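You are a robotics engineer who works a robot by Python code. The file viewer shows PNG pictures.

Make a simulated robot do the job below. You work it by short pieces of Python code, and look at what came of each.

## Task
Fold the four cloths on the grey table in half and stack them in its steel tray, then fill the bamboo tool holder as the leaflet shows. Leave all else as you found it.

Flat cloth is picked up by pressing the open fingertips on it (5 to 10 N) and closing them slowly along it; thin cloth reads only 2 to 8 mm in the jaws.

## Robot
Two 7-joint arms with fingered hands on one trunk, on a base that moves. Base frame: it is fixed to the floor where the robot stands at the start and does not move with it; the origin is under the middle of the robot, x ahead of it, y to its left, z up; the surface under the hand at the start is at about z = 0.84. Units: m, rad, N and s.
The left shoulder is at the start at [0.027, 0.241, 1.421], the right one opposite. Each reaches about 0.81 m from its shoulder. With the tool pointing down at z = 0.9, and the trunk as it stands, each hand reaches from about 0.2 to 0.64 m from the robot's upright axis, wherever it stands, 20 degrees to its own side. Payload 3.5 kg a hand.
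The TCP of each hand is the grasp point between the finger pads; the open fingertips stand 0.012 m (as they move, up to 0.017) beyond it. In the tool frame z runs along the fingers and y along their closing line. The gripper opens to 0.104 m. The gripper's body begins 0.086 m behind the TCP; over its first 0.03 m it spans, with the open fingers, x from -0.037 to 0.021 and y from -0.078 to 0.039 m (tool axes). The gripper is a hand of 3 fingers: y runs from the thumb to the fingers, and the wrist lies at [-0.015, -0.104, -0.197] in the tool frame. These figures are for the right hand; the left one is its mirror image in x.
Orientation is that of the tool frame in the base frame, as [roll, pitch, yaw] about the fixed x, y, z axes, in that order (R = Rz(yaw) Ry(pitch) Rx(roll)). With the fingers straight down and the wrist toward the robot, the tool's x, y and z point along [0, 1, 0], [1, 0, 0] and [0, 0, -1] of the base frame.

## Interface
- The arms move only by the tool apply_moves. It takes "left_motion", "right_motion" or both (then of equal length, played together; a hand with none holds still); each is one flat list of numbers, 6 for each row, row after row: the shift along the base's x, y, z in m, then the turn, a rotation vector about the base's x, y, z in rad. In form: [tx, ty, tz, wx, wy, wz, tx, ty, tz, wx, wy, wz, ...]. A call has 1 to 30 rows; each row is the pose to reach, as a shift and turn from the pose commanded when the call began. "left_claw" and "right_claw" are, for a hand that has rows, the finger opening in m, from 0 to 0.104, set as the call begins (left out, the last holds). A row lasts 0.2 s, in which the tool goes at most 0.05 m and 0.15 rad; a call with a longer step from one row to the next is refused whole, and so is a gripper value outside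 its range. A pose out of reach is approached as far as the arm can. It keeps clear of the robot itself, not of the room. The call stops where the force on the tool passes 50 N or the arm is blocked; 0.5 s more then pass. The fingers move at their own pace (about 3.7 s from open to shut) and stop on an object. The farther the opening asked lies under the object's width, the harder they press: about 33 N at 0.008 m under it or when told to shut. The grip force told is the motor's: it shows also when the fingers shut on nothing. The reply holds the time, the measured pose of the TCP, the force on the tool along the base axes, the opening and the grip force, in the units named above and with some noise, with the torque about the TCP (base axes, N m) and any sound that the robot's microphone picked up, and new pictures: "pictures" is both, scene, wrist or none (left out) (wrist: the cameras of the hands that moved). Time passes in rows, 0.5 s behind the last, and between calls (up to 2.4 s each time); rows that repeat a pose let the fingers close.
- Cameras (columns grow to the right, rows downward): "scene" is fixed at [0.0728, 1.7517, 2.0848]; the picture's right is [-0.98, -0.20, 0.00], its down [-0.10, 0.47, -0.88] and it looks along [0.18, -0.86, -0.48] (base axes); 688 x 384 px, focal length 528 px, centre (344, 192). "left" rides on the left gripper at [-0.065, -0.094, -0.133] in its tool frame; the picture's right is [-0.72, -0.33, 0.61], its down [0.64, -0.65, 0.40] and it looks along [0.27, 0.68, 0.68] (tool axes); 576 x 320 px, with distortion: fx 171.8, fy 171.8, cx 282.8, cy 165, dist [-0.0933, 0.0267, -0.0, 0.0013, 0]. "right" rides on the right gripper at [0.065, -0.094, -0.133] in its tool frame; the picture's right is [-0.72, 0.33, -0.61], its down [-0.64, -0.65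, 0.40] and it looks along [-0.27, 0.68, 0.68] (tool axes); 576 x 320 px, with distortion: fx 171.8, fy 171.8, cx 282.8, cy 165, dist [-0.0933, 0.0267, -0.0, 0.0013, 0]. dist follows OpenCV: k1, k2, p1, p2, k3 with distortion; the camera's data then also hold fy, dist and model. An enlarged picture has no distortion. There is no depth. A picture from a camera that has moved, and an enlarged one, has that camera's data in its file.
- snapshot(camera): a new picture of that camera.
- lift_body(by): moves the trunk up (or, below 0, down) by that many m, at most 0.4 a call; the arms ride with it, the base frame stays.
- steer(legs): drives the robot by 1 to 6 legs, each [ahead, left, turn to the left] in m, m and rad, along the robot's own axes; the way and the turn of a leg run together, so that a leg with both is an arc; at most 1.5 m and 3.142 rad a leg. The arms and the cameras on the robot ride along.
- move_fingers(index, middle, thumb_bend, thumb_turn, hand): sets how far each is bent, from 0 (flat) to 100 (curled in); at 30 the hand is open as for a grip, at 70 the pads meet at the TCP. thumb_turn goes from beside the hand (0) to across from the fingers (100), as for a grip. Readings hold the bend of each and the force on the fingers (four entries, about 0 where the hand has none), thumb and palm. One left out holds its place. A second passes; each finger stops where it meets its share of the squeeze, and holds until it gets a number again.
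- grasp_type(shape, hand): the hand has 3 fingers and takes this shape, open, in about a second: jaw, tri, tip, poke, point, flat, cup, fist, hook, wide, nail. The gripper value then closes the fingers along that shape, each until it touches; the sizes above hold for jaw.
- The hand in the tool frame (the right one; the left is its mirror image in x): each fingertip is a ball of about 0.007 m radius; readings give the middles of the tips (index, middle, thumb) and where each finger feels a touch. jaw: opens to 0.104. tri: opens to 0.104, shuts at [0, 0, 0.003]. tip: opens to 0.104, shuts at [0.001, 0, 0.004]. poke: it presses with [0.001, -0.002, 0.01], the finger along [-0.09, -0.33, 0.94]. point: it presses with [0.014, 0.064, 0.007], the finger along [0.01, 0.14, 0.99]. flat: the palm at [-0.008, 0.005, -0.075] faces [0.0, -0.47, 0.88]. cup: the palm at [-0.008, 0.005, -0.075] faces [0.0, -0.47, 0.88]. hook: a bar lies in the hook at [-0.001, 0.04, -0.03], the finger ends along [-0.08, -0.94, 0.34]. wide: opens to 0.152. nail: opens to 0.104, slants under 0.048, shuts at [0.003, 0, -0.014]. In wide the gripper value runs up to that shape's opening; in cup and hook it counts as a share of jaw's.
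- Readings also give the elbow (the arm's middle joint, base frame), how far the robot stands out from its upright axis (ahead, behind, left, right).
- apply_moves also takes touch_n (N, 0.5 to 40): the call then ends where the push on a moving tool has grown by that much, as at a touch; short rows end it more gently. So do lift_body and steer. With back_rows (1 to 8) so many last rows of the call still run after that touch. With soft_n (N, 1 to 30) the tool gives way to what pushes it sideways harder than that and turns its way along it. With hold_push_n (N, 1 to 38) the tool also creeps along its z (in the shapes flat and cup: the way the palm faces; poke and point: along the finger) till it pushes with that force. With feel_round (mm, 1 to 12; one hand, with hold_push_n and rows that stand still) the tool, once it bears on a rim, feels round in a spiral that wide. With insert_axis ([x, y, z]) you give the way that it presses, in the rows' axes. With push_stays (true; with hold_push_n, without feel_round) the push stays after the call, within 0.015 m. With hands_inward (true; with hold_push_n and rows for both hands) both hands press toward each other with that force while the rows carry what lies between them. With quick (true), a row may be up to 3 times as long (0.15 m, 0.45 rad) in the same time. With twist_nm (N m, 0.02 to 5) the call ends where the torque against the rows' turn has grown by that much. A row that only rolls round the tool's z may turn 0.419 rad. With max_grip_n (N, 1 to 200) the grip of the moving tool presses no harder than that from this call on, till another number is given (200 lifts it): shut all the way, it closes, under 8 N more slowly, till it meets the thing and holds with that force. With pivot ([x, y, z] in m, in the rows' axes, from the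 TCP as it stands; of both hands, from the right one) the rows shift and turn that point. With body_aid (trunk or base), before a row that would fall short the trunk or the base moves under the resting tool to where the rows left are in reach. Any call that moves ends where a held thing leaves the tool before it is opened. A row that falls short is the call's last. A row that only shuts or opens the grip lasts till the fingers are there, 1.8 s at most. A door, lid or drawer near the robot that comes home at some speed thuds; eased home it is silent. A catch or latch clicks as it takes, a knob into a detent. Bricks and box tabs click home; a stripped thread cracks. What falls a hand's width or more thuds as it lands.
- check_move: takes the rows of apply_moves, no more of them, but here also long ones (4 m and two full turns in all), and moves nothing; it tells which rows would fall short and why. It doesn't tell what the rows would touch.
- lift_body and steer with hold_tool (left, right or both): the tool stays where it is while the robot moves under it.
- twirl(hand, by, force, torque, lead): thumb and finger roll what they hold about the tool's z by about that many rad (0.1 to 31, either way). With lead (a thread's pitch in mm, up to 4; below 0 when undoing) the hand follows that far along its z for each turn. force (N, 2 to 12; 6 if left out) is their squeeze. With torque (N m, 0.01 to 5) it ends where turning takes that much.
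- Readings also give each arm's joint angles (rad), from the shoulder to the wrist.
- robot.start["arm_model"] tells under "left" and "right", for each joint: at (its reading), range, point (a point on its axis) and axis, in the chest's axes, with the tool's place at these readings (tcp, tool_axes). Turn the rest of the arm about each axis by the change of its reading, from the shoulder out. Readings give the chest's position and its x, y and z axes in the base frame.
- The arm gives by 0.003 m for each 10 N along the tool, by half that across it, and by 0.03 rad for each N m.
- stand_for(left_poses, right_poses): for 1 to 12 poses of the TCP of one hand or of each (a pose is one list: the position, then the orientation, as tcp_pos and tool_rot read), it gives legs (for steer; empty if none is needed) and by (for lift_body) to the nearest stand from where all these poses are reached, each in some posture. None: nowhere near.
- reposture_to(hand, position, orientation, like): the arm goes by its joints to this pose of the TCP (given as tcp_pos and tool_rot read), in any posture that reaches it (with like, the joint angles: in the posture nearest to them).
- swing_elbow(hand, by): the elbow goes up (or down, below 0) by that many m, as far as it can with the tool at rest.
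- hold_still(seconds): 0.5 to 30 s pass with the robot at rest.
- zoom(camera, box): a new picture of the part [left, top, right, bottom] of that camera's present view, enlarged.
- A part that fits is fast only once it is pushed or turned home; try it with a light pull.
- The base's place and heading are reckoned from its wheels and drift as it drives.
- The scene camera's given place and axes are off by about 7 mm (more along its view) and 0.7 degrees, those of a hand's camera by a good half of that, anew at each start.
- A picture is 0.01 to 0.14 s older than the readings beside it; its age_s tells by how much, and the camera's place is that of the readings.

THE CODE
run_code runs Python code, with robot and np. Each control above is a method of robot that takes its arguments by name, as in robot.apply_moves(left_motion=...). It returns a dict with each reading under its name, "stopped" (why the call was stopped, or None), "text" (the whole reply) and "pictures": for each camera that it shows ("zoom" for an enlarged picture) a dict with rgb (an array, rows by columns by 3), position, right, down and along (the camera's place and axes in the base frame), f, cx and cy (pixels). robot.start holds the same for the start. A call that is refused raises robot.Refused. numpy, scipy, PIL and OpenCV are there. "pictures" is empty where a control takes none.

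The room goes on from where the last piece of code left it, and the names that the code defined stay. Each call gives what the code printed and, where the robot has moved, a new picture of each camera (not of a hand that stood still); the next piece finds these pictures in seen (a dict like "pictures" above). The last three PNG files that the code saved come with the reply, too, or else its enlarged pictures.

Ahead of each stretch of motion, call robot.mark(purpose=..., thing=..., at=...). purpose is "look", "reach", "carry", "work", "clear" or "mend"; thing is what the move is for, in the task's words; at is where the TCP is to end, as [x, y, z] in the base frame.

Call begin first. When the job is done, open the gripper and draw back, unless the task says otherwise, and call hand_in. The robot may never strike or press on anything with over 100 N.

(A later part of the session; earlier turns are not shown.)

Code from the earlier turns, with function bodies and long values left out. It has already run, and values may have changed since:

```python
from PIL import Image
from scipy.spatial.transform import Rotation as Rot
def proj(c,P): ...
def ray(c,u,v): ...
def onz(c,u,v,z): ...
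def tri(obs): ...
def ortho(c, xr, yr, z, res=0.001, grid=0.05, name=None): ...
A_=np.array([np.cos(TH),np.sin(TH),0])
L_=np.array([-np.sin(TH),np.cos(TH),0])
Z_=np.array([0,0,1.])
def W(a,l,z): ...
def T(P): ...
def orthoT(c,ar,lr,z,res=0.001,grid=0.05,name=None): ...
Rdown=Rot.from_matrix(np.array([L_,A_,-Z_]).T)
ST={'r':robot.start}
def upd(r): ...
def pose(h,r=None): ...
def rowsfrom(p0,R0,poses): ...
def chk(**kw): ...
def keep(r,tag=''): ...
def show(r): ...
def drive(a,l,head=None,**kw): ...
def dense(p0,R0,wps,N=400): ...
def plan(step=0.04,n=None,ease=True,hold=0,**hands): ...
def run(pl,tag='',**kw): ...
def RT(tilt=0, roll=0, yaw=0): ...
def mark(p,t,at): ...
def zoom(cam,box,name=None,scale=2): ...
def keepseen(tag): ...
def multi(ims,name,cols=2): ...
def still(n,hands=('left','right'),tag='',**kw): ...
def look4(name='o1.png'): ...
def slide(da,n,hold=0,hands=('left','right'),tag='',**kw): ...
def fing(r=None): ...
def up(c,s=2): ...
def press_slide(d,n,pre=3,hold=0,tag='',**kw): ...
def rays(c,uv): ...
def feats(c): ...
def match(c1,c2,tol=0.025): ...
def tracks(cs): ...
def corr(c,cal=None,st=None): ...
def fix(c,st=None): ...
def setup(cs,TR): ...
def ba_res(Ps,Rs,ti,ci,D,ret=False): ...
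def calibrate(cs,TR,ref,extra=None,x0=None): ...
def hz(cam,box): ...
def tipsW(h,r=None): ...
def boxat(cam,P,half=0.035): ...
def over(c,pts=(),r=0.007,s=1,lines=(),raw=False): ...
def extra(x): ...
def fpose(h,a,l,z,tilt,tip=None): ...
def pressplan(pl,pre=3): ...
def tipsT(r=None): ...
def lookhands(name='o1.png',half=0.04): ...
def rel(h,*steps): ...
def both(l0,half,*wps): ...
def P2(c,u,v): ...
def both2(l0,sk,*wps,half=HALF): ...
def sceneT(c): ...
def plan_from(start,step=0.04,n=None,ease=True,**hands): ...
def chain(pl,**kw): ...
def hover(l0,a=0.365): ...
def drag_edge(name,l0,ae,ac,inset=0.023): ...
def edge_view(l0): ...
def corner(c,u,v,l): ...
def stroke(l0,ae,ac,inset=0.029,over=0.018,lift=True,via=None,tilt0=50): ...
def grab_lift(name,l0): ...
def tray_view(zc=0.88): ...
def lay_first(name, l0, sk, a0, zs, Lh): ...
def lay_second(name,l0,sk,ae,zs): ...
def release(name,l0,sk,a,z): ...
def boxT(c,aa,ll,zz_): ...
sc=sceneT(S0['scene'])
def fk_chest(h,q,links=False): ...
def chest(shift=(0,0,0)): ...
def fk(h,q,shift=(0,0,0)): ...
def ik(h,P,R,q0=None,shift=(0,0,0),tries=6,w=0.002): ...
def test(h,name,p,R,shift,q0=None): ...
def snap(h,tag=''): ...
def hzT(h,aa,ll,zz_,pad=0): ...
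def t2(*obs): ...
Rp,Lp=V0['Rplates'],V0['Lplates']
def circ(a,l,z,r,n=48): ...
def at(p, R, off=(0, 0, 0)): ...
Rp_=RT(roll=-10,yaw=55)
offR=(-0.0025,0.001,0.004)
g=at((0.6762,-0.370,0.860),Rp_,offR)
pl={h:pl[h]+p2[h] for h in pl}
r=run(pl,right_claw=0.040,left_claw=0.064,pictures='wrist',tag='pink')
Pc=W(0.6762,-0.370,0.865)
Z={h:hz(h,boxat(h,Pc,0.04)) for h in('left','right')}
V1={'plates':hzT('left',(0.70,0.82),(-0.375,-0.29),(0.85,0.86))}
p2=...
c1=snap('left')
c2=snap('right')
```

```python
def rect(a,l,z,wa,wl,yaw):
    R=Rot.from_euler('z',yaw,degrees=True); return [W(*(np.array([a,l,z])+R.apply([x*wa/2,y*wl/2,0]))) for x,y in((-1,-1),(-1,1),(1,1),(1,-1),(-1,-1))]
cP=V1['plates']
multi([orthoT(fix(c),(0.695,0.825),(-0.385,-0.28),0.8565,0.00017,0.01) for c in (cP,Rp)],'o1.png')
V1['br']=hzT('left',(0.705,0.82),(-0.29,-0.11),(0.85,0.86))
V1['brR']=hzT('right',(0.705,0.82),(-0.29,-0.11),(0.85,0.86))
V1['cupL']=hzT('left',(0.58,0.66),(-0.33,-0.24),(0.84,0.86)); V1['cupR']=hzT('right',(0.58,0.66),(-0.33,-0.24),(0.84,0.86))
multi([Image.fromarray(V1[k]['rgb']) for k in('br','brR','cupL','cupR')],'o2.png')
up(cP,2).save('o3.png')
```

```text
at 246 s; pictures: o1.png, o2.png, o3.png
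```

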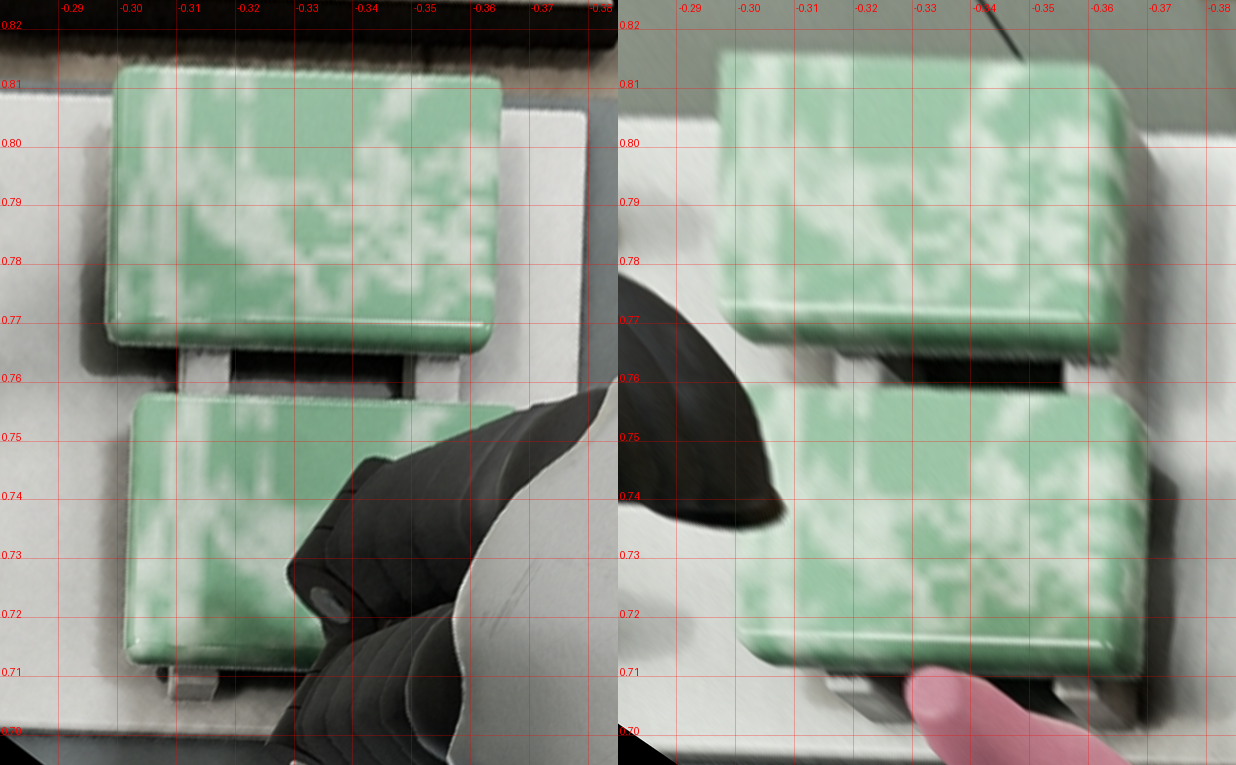

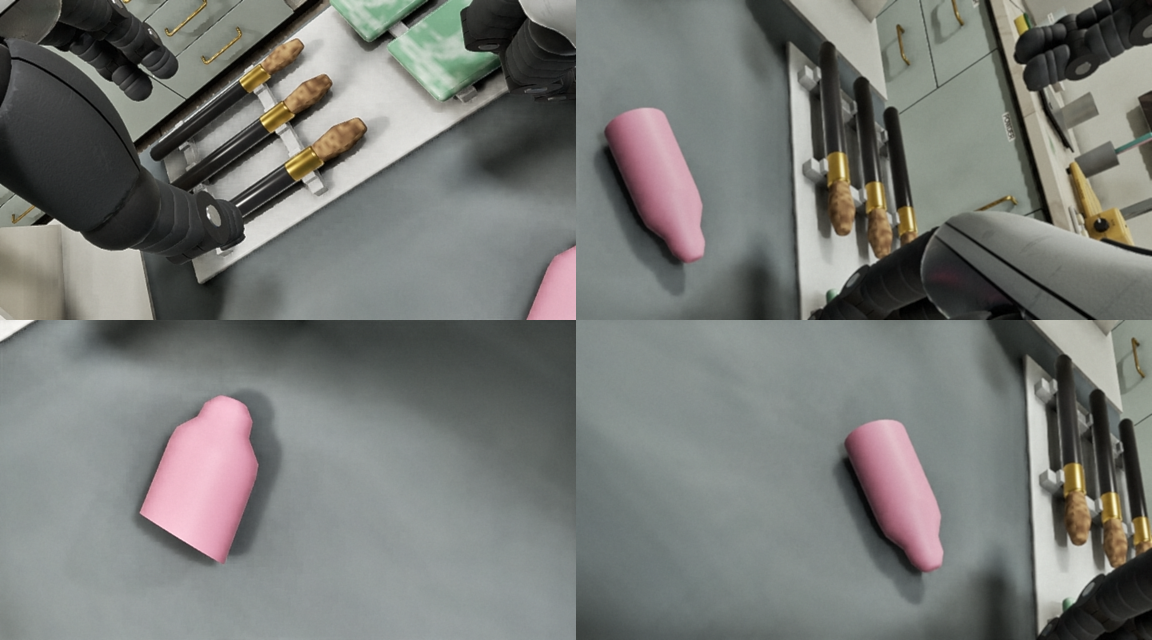

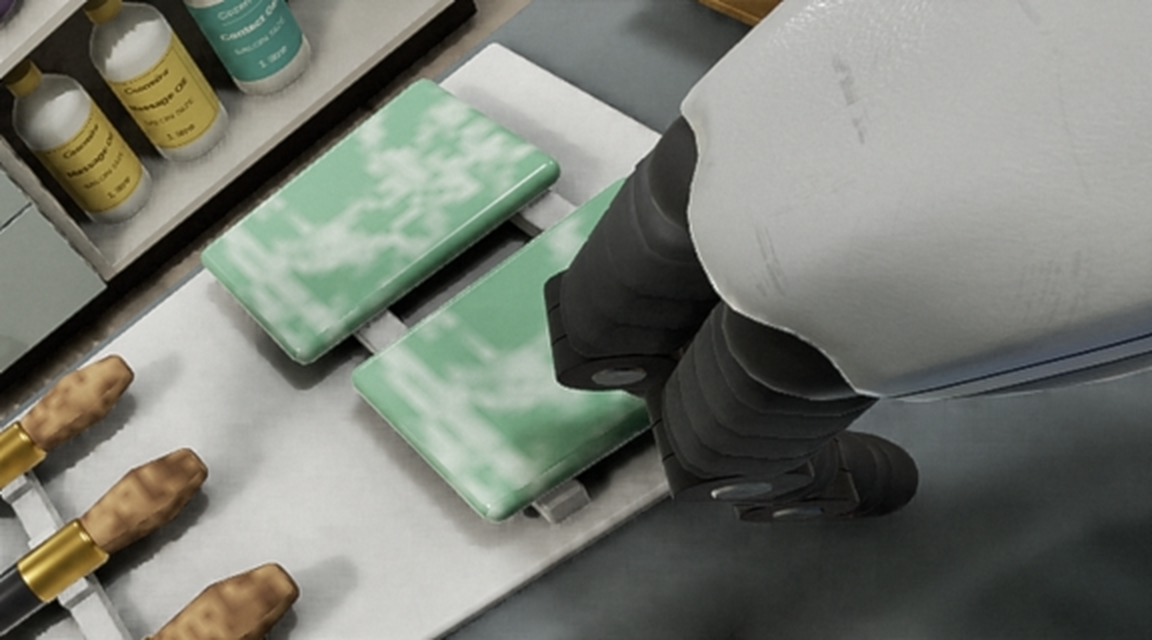

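```python
Rk=RT(roll=22,yaw=-1.5); IDX=(-0.0063,0.034,0.0037)
hv=at((0.7617,-0.335,0.892),Rk,IDX)
mark('reach','green stone plate',at((0.7617,-0.335,0.862),Rk,IDX)[0])
pR,RR=pose('right')
pl=plan(n=4,ease=False,right=[(pR+W(-0.004,-0.006,0.075),RR)],left=[(W(0.718,-0.222,0.958),RT(tilt=5,roll=2))])
pl=chain(pl,step=0.035,right=[(W(0.645,-0.50,0.975),RT(tilt=5,roll=-5,yaw=40)),(W(0.62,-0.76,0.97),RT(tilt=10,yaw=25))],left=[(W(0.725,-0.29,0.94),RT(roll=13,yaw=-1)),hv])
r=run(pl,left_claw=0.054,pictures='wrist',tag='p1hover'); tipsT()
Pc=W(0.745,-0.335,0.87)
Z={h:hz(h,boxat(h,Pc,0.05)) for h in('left','right')}
ln=[rect(0.7338,-0.335,0.8555,0.045,0.066,-1.5),rect(0.789,-0.332,0.8555,0.045,0.066,-1.5)]
multi([over(Z[h],tipsW('left'),lines=ln,s=2) for h in Z],'o1.png',cols=1)
```

```text
t=250.5 stopped=None base=[-0.0943, -0.5108, -0.402]
 left T=[ 0.728  -0.3299  0.8978] rot=[22.1 -0.4 -1.2] F=[-0.8 -1.   1.8] w=0.0533 g=0.1
 right T=[ 0.62   -0.7595  0.9706] rot=[ 2.3 -9.9 24.7] F=[-0.3  1.1 -0.8] w=0.0392 g=0.1
left [[0.7615, -0.3338, 0.8919], [0.7621, -0.3187, 0.8979], [0.6932, -0.3285, 0.8954]]
right [[0.6417, -0.7423, 0.9712], [0.6495, -0.7575, 0.9721], [0.5952, -0.771, 0.9624]]
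at 250 s; pictures: scene, right, left, o1.png
```

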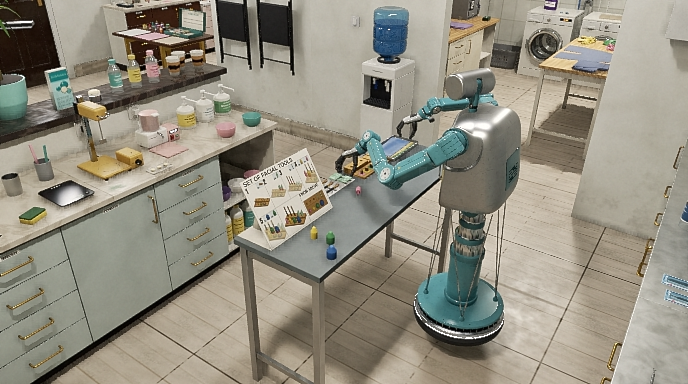

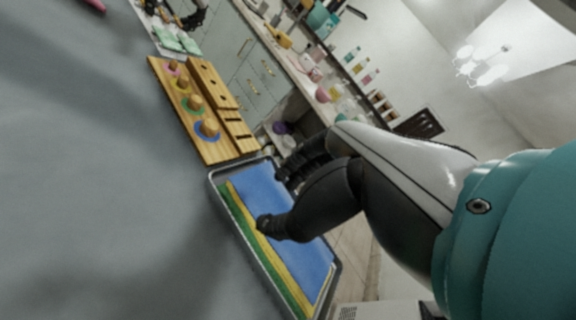

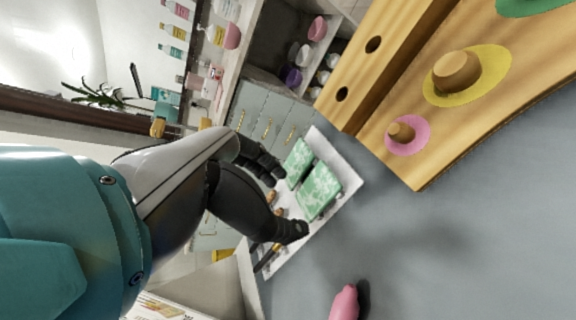

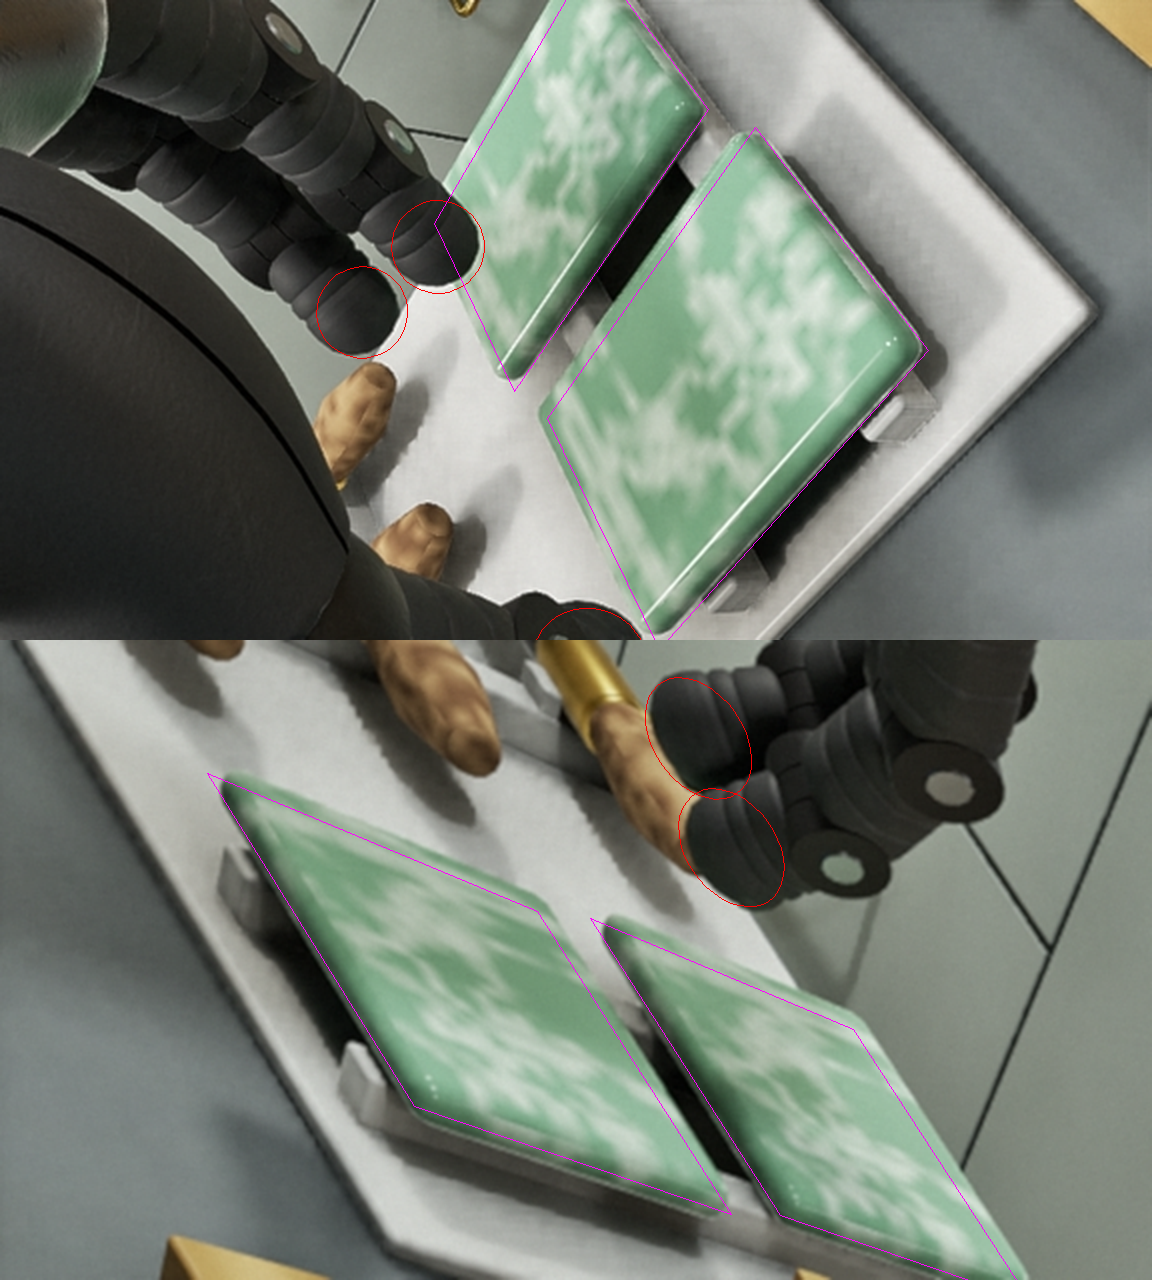

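```python
Zs=[hz('left',boxat('left',W(0.712,-0.358,0.852),0.018)),hz('right',boxat('right',W(0.712,-0.345,0.852),0.025)),hz('left',boxat('left',W(0.762,-0.34,0.852),0.028)),hz('right',boxat('right',W(0.762,-0.345,0.852),0.025))]
multi([up(c,2).crop((200,0,1000,640)) for c in Zs],'o1.png')
zoom('scene',boxT(sc,(0.70,0.81),(-0.36,-0.28),(0.845,0.86)),'o2.png');
```

```text
at 250 s; pictures: o1.png, o2.png
```

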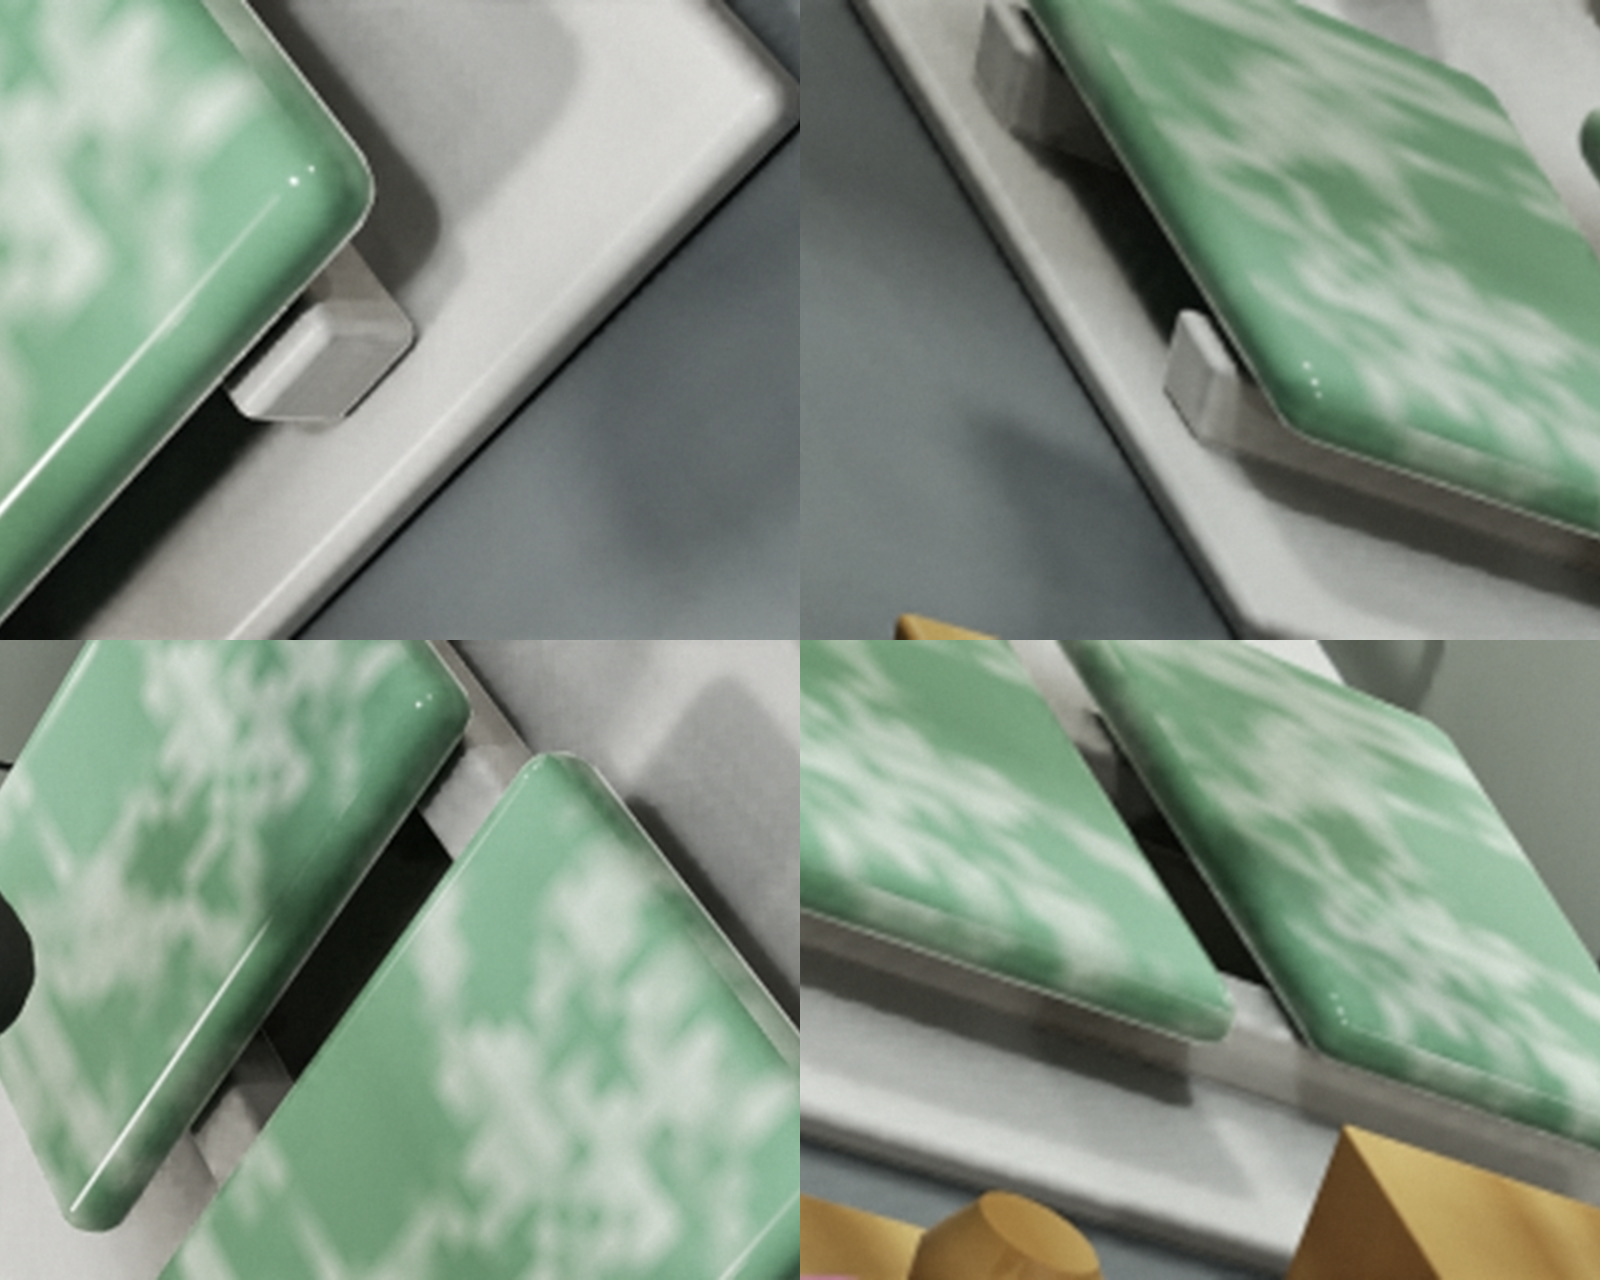

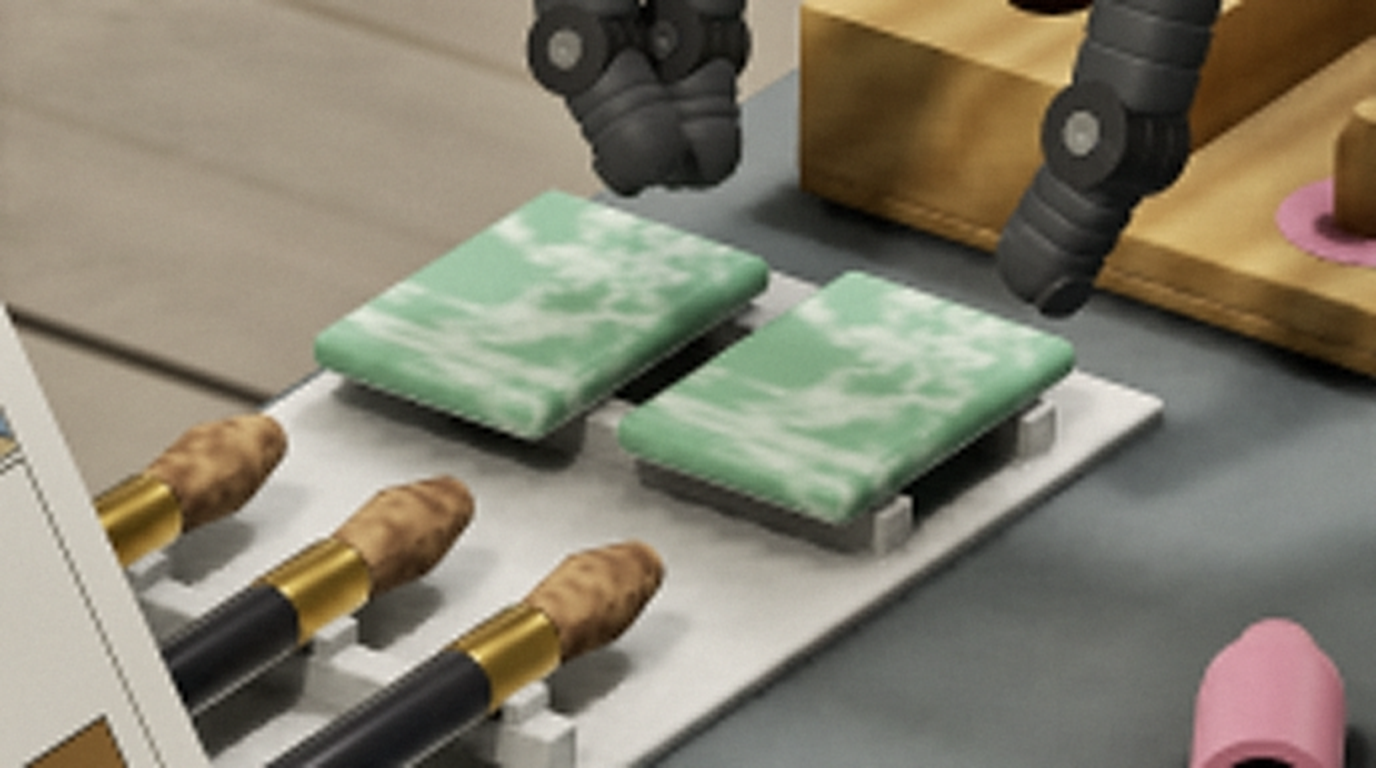

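```python
def RP(tilt=0,roll=0,yaw=0):
    # roll first, then tilt about the table's l axis, then yaw
    return Rot.from_rotvec(np.radians(yaw)*Z_)*Rot.from_rotvec(-np.radians(tilt)*L_)*Rot.from_rotvec(np.radians(roll)*A_)*Rdown
R1=RP(11,22,-1.5); IDX=(-0.0063,0.031,0.0038)
mark('reach','green stone plate',at((0.7617,-0.338,0.862),R1,IDX)[0])
r=run(plan(n=4,ease=False,left=[at((0.7617,-0.338,0.871),R1,IDX)]),left_claw=0.048); tipsT()
tp=np.array(r['left_fingertips'])[0]
r=run(plan(n=4,ease=False,left=[at((0.7617,-0.338,0.858),R1,tp)]),touch_n=3,pictures='wrist'); tipsT(); fing()
def lookL(P,half=0.04,ln=(),name='o1.png',scene=True):
    Z={h:hz(h,boxat(h,P,half)) for h in('left','right')}
    multi([over(Z[h],tipsW('left'),lines=ln,s=2) for h in Z],name,cols=1)
    if scene:
        t=T(P); Z['scene']=zoom('scene',boxT(sc,(t[0]-half,t[0]+half),(t[1]-half*0.7,t[1]+half*0.7),(t[2]-half*0.6,t[2]+half*0.6)),'o2.png')
    return Z
Z=lookL(W(0.735,-0.335,0.858))
```

```text
t=251.7 stopped=None base=[-0.0943, -0.5108, -0.402]
 left T=[ 0.7303 -0.3324  0.8708] rot=[ 21.7 -11.    0.4] F=[ 0.  -1.1  1.7] w=0.0485 g=0.1
 right T=[ 0.6199 -0.7594  0.9708] rot=[ 2.3 -9.9 24.7] F=[0.2 0.4 0.1] w=0.0392 g=0.1
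left [[0.7614, -0.3378, 0.8714], [0.7609, -0.3221, 0.8769], [0.7, -0.3307, 0.862]]
right [[0.6416, -0.7422, 0.9714], [0.6495, -0.7574, 0.9723], [0.5952, -0.7709, 0.9626]]
t=253.3 stopped=stopped in row 4 (left hand): the force on the tool changed by as much as was asked; the commanded pose now lies on the row's line, as far along as the tool got base=[-0.0943, -0.5108, -0.402]
 left T=[ 0.7314 -0.3331  0.859 ] rot=[ 22.  -11.3   0.5] F=[-0.3 -1.   2.2] w=0.0485 g=0.0
 right T=[ 0.62   -0.7592  0.9707] rot=[ 2.3 -9.9 24.7] F=[0.3 0.4 0.1] w=0.0392 g=0.0
left [[0.7625, -0.3386, 0.8597], [0.762, -0.3228, 0.8653], [0.7012, -0.3315, 0.8501]]
right [[0.6417, -0.7421, 0.9713], [0.6496, -0.7573, 0.9722], [0.5952, -0.7707, 0.9625]]
{'left_moment': [0.15, 0.13, 0.03], 'left_finger forces': [0.0, 0.0, 0.0, 0.0, 0.4, 0.0], 'left_fingertips': [[-0.0062, 0.0308, 0.0032], [0.0105, 0.0309, 0.0039], [-0.0004, -0.0314, 0.003]], 'left_touch': [None, None, [-0.003, -0.0339, 0.0106]], 'left_joint angles': [0.824, 0.297, -0.846, 1.525, -0.136, -1.403, 0.66], 'right_moment': [-0.04, 0.05, -0.02], 'right_finger forces': [0.0, 0.1, 0.1, 0.0, 0.0, 0.0], 'right_fingertips': [[0.0065, 0.0266, 0.0041], [-0.0106, 0.0275, 0.0034], [-0.0001, -0.0283, 0.0033]], 'right_joint angles': [1.274, 1.22, -1.258, 2.114, 0.976, -0.838, 0.6]}
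at 253 s; pictures: scene, left, o1.png, o2.png
```

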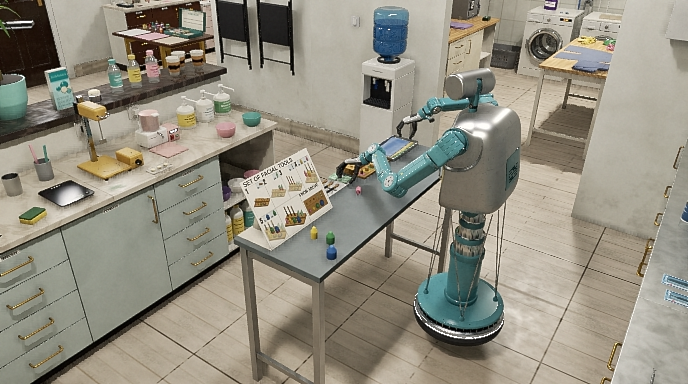

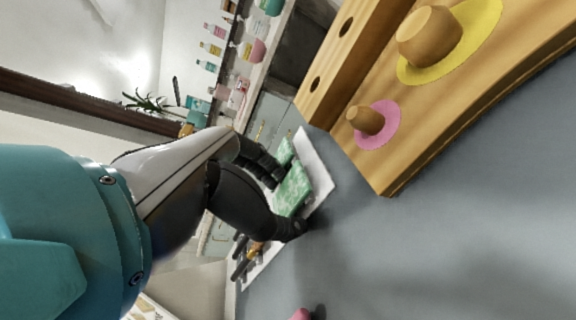

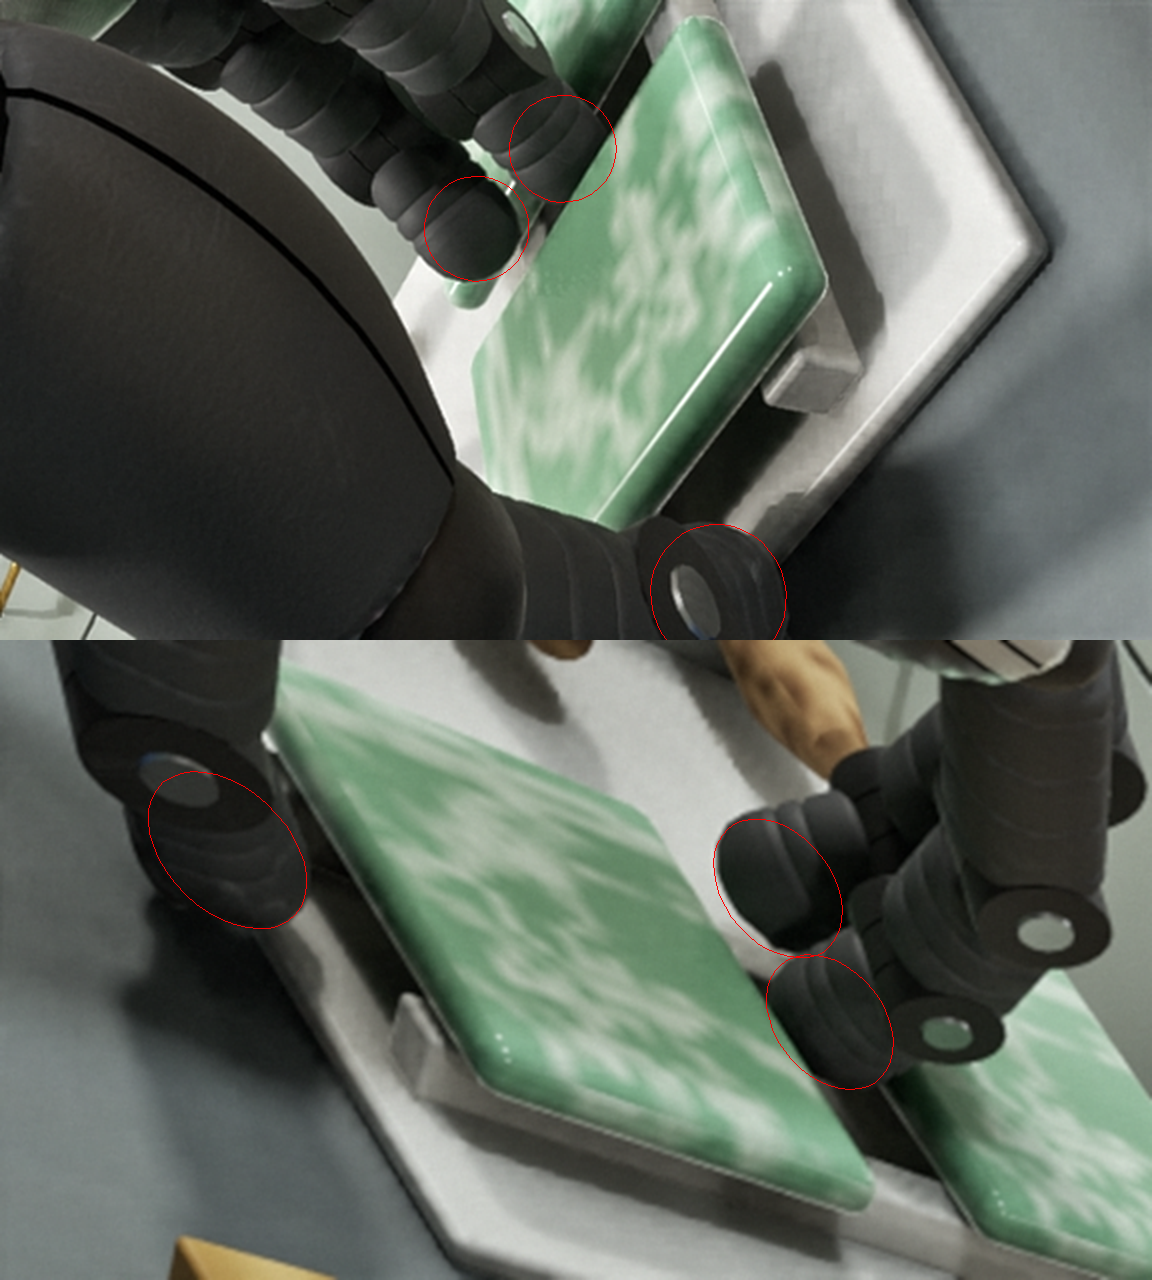

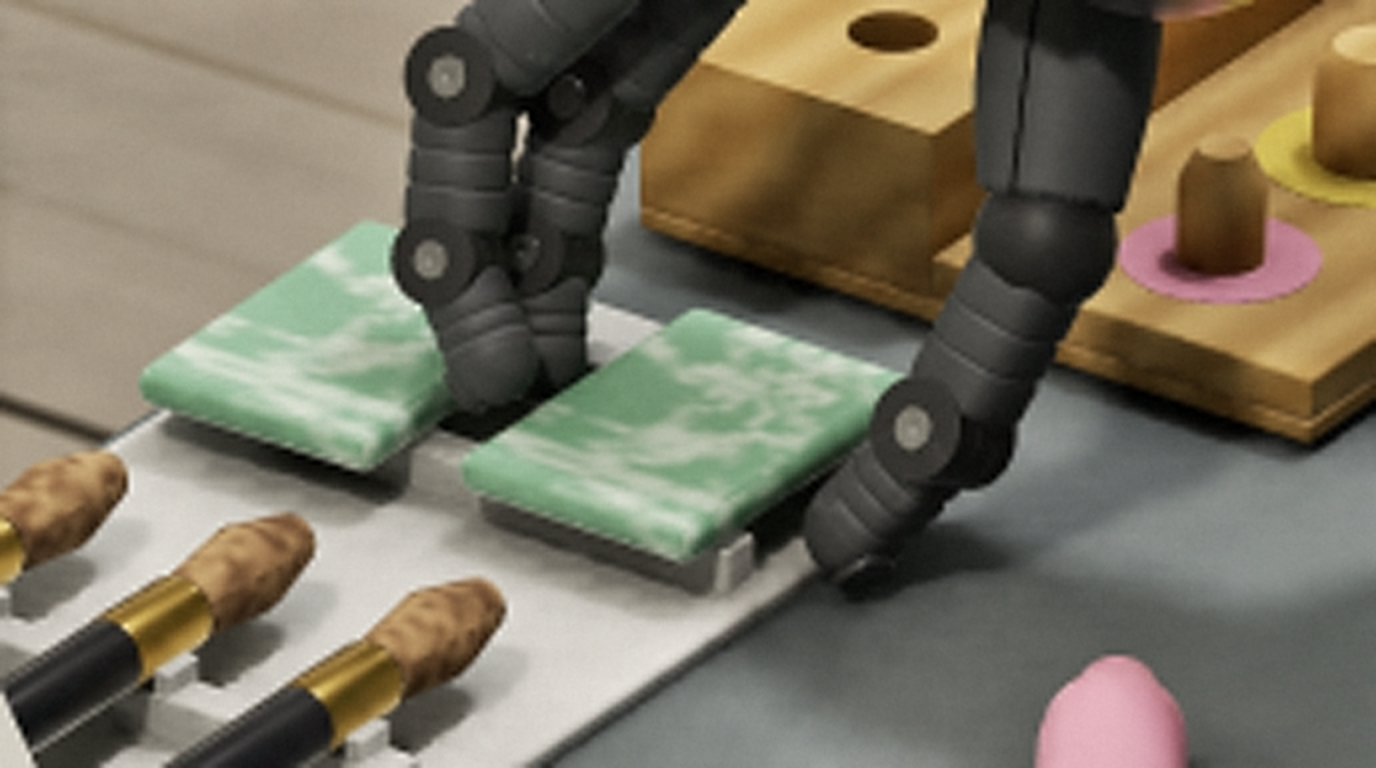

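```python
ln=[rect(0.7328,-0.335,0.8555,0.045,0.066,-1.5),rect(0.791,-0.332,0.8555,0.045,0.066,-1.5)]
zl=hzT('left',(0.70,0.82),(-0.375,-0.29),(0.85,0.86)); zr=hzT('right',(0.70,0.82),(-0.375,-0.29),(0.85,0.86))
multi([orthoT(fix(c),(0.695,0.825),(-0.385,-0.28),0.8555,0.00017,0.01) for c in (zl,zr)],'o1.png')
multi([over(c,lines=ln,s=2) for c in (zl,zr)],'o2.png',cols=1)
```

```text
at 253 s; pictures: o1.png, o2.png
```

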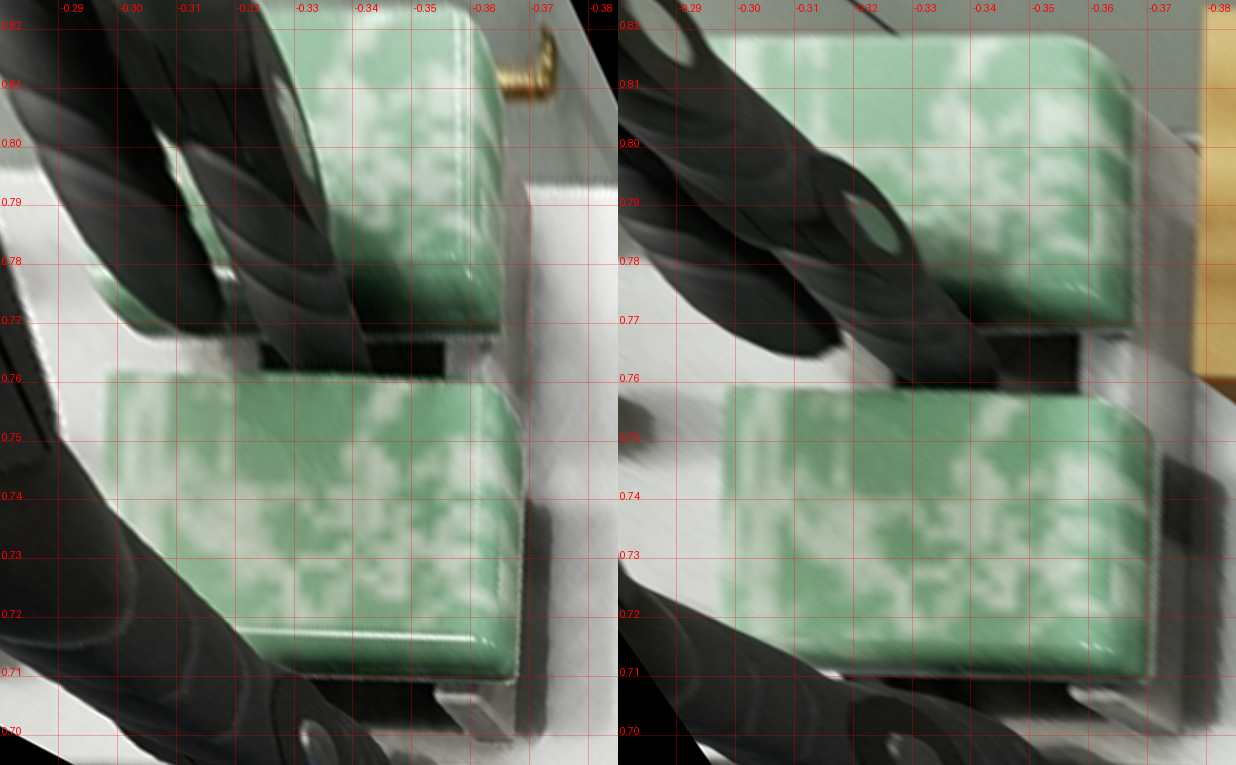

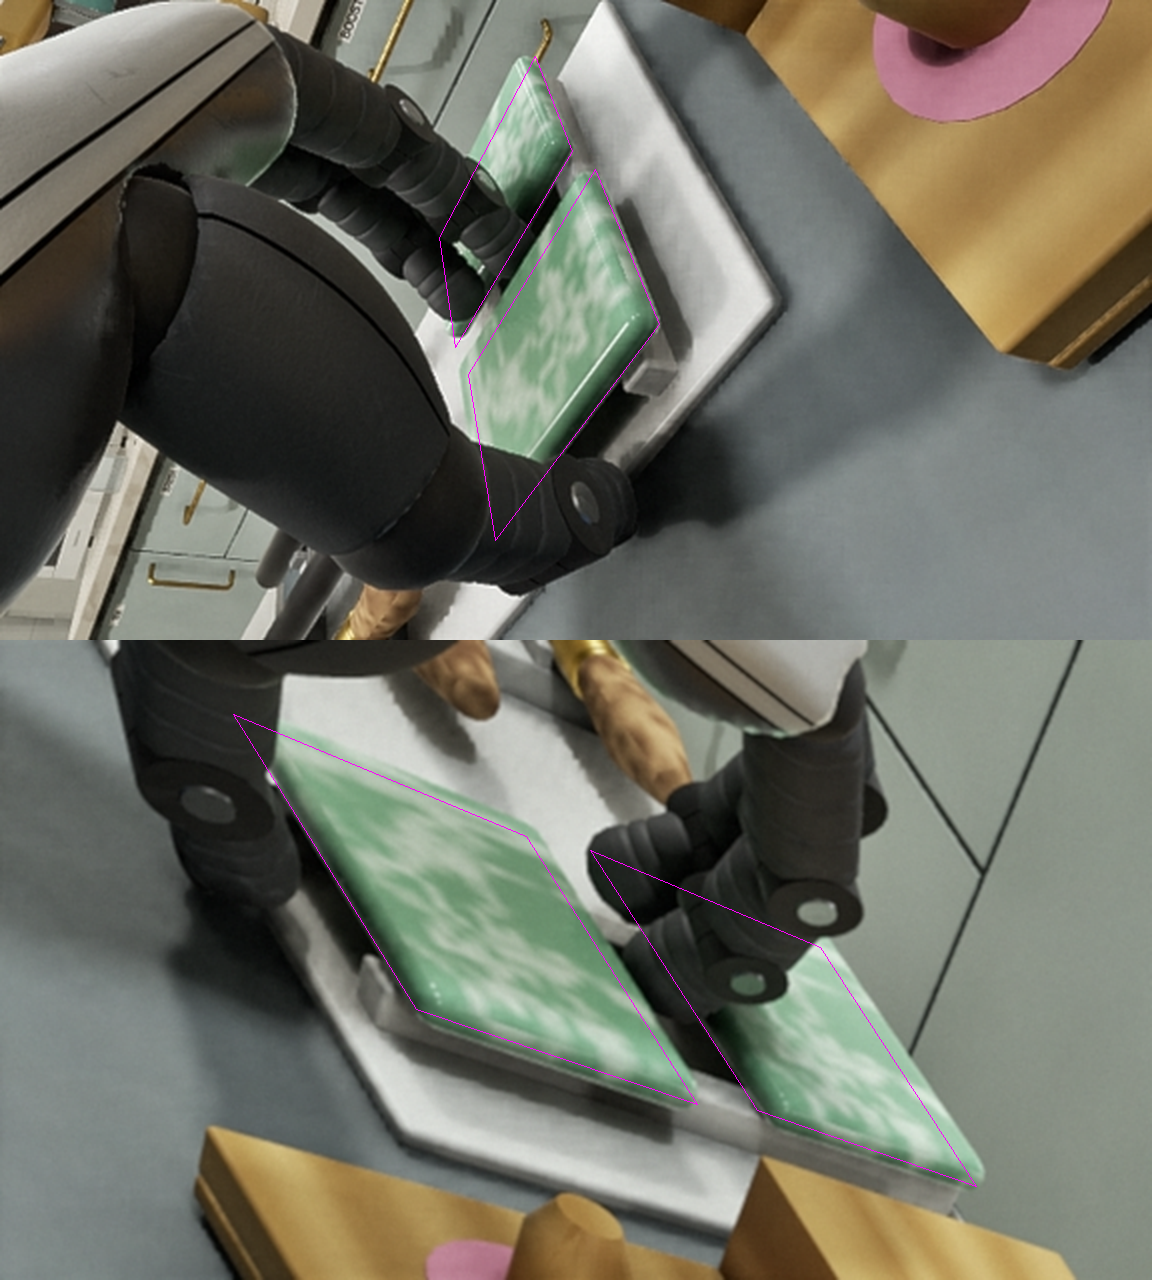

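```python
R2=RP(3,20,-1.5); tp=np.array(ST['r']['left_fingertips'])[0]
r=run(plan(n=4,ease=False,left=[at((0.7625,-0.342,0.855),R2,tp)]),touch_n=4); tipsT(); fing()
```

```text
t=254.6 stopped=None base=[-0.0943, -0.5108, -0.402]
 left T=[ 0.7308 -0.3367  0.8583] rot=[19.9 -3.2 -0.9] F=[-0.6 -1.   1.3] w=0.0485 g=0.0
 right T=[ 0.62   -0.7592  0.9707] rot=[ 2.3 -9.9 24.7] F=[0.1 0.3 0. ] w=0.0392 g=0.1
left [[0.7617, -0.3422, 0.8548], [0.7619, -0.3263, 0.8598], [0.6996, -0.3353, 0.8537]]
right [[0.6417, -0.7421, 0.9713], [0.6496, -0.7573, 0.9722], [0.5952, -0.7707, 0.9625]]
{'left_moment': [0.11, 0.01, -0.01], 'left_finger forces': [0.1, 0.0, 0.0, 0.1, 0.0, 0.0], 'left_fingertips': [[-0.0062, 0.0308, 0.0032], [0.0105, 0.0309, 0.0039], [-0.0004, -0.0314, 0.003]], 'left_joint angles': [0.883, 0.257, -0.798, 1.442, 0.009, -1.461, 0.564], 'right_moment': [-0.02, 0.02, -0.02], 'right_finger forces': [0.0, 0.0, 0.0, 0.0, 0.0, 0.1], 'right_fingertips': [[0.0065, 0.0266, 0.0041], [-0.0106, 0.0275, 0.0034], [-0.0001, -0.0283, 0.0033]], 'right_joint angles': [1.274, 1.22, -1.258, 2.114, 0.976, -0.838, 0.6]}
at 255 s; pictures: scene, left
```

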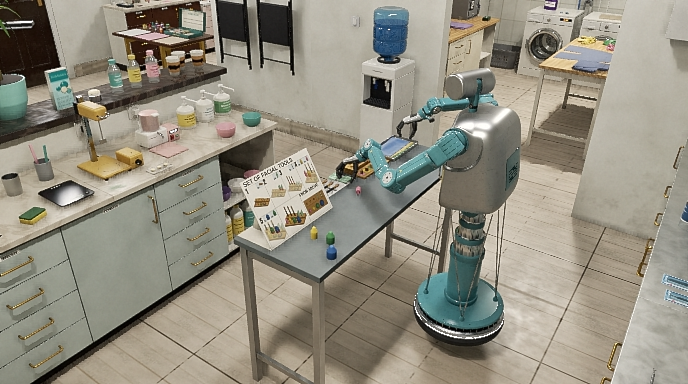

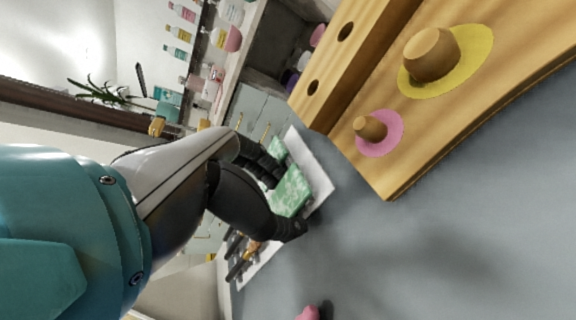

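```python
r=run({'left':rel('left',(0.0015,0,0.0005),(0.0015,0,0.0005),(0.0015,0,0.0005))},left_claw=0.0,max_grip_n=10); tipsT(); fing()
if 0.035<r['left_width']<0.05 and r['stopped'] is None:
    mark('carry','green stone plate',W(0.76,-0.627,0.893))
    r=run({'left':rel('left',(0,0,0.004),(0,0,0.012),(0,0,0.025))},pictures='wrist'); tipsT(); fing()
Z=lookL(pose('left')[0],0.045)
```

```text
t=255.7 stopped=None base=[-0.0943, -0.5108, -0.402]
 left T=[ 0.7318 -0.3362  0.8585] rot=[19.9 -3.2 -0.9] F=[-0.5 -1.1  1.3] w=0.0407 g=9.7
 right T=[ 0.6199 -0.7593  0.9707] rot=[ 2.3 -9.9 24.7] F=[-0.1  0.5 -0.2] w=0.0392 g=0.1
left [[0.7589, -0.3414, 0.8541], [0.7602, -0.3249, 0.86], [0.7032, -0.3345, 0.8537]]
right [[0.6416, -0.7421, 0.9713], [0.6495, -0.7573, 0.9722], [0.5951, -0.7708, 0.9625]]
{'left_moment': [0.13, 0.01, 0.0], 'left_finger forces': [5.4, 3.2, 0.0, 0.0, 8.6, 0.0], 'left_fingertips': [[-0.0062, 0.027, 0.0039], [0.0113, 0.0282, 0.0041], [-0.0002, -0.0288, 0.0034]], 'left_touch': [[-0.0059, 0.0231, 0.0044], [0.0108, 0.023, 0.0042], [-0.0001, -0.022, 0.0031]], 'left_joint angles': [0.885, 0.257, -0.798, 1.438, 0.009, -1.457, 0.564], 'right_moment': [-0.06, -0.01, -0.05], 'right_finger forces': [0.1, 0.1, 0.0, 0.0, 0.0, 0.0], 'right_fingertips': [[0.0065, 0.0266, 0.0041], [-0.0106, 0.0275, 0.0034], [-0.0001, -0.0283, 0.0033]], 'right_joint angles': [1.274, 1.22, -1.258, 2.114, 0.976, -0.838, 0.6]}
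t=256.7 stopped=None base=[-0.0943, -0.5108, -0.402]
 left T=[ 0.7321 -0.3357  0.8841] rot=[19.9 -3.2 -0.9] F=[-0.4 -1.1  0.6] w=0.0407 g=9.9
 right T=[ 0.62   -0.7593  0.9707] rot=[ 2.3 -9.9 24.7] F=[-0.2  0.4  0.1] w=0.0392 g=0.1
left [[0.7593, -0.3409, 0.8797], [0.7606, -0.3244, 0.8856], [0.7036, -0.3341, 0.8793]]
right [[0.6417, -0.7422, 0.9713], [0.6496, -0.7574, 0.9722], [0.5953, -0.7708, 0.9625]]
{'left_moment': [0.13, 0.0, 0.0], 'left_finger forces': [6.3, 3.0, 0.1, 0.1, 9.3, 0.1], 'left_fingertips': [[-0.0062, 0.027, 0.0039], [0.0113, 0.0282, 0.0041], [-0.0002, -0.0288, 0.0034]], 'left_touch': [[-0.0067, 0.0223, 0.004], [0.0104, 0.0233, 0.0047], [0.0002, -0.0232, 0.0033]], 'left_joint angles': [0.915, 0.26, -0.777, 1.484, 0.031, -1.52, 0.534], 'right_moment': [-0.05, 0.0, -0.04], 'right_finger forces': [0.0, 0.0, 0.0, 0.0, 0.0, 0.1], 'right_fingertips': [[0.0065, 0.0266, 0.0041], [-0.0106, 0.0275, 0.0034], [-0.0001, -0.0283, 0.0033]], 'right_joint angles': [1.274, 1.22, -1.258, 2.114, 0.976, -0.838, 0.6]}
at 257 s; pictures: scene, left, o1.png, o2.png
```

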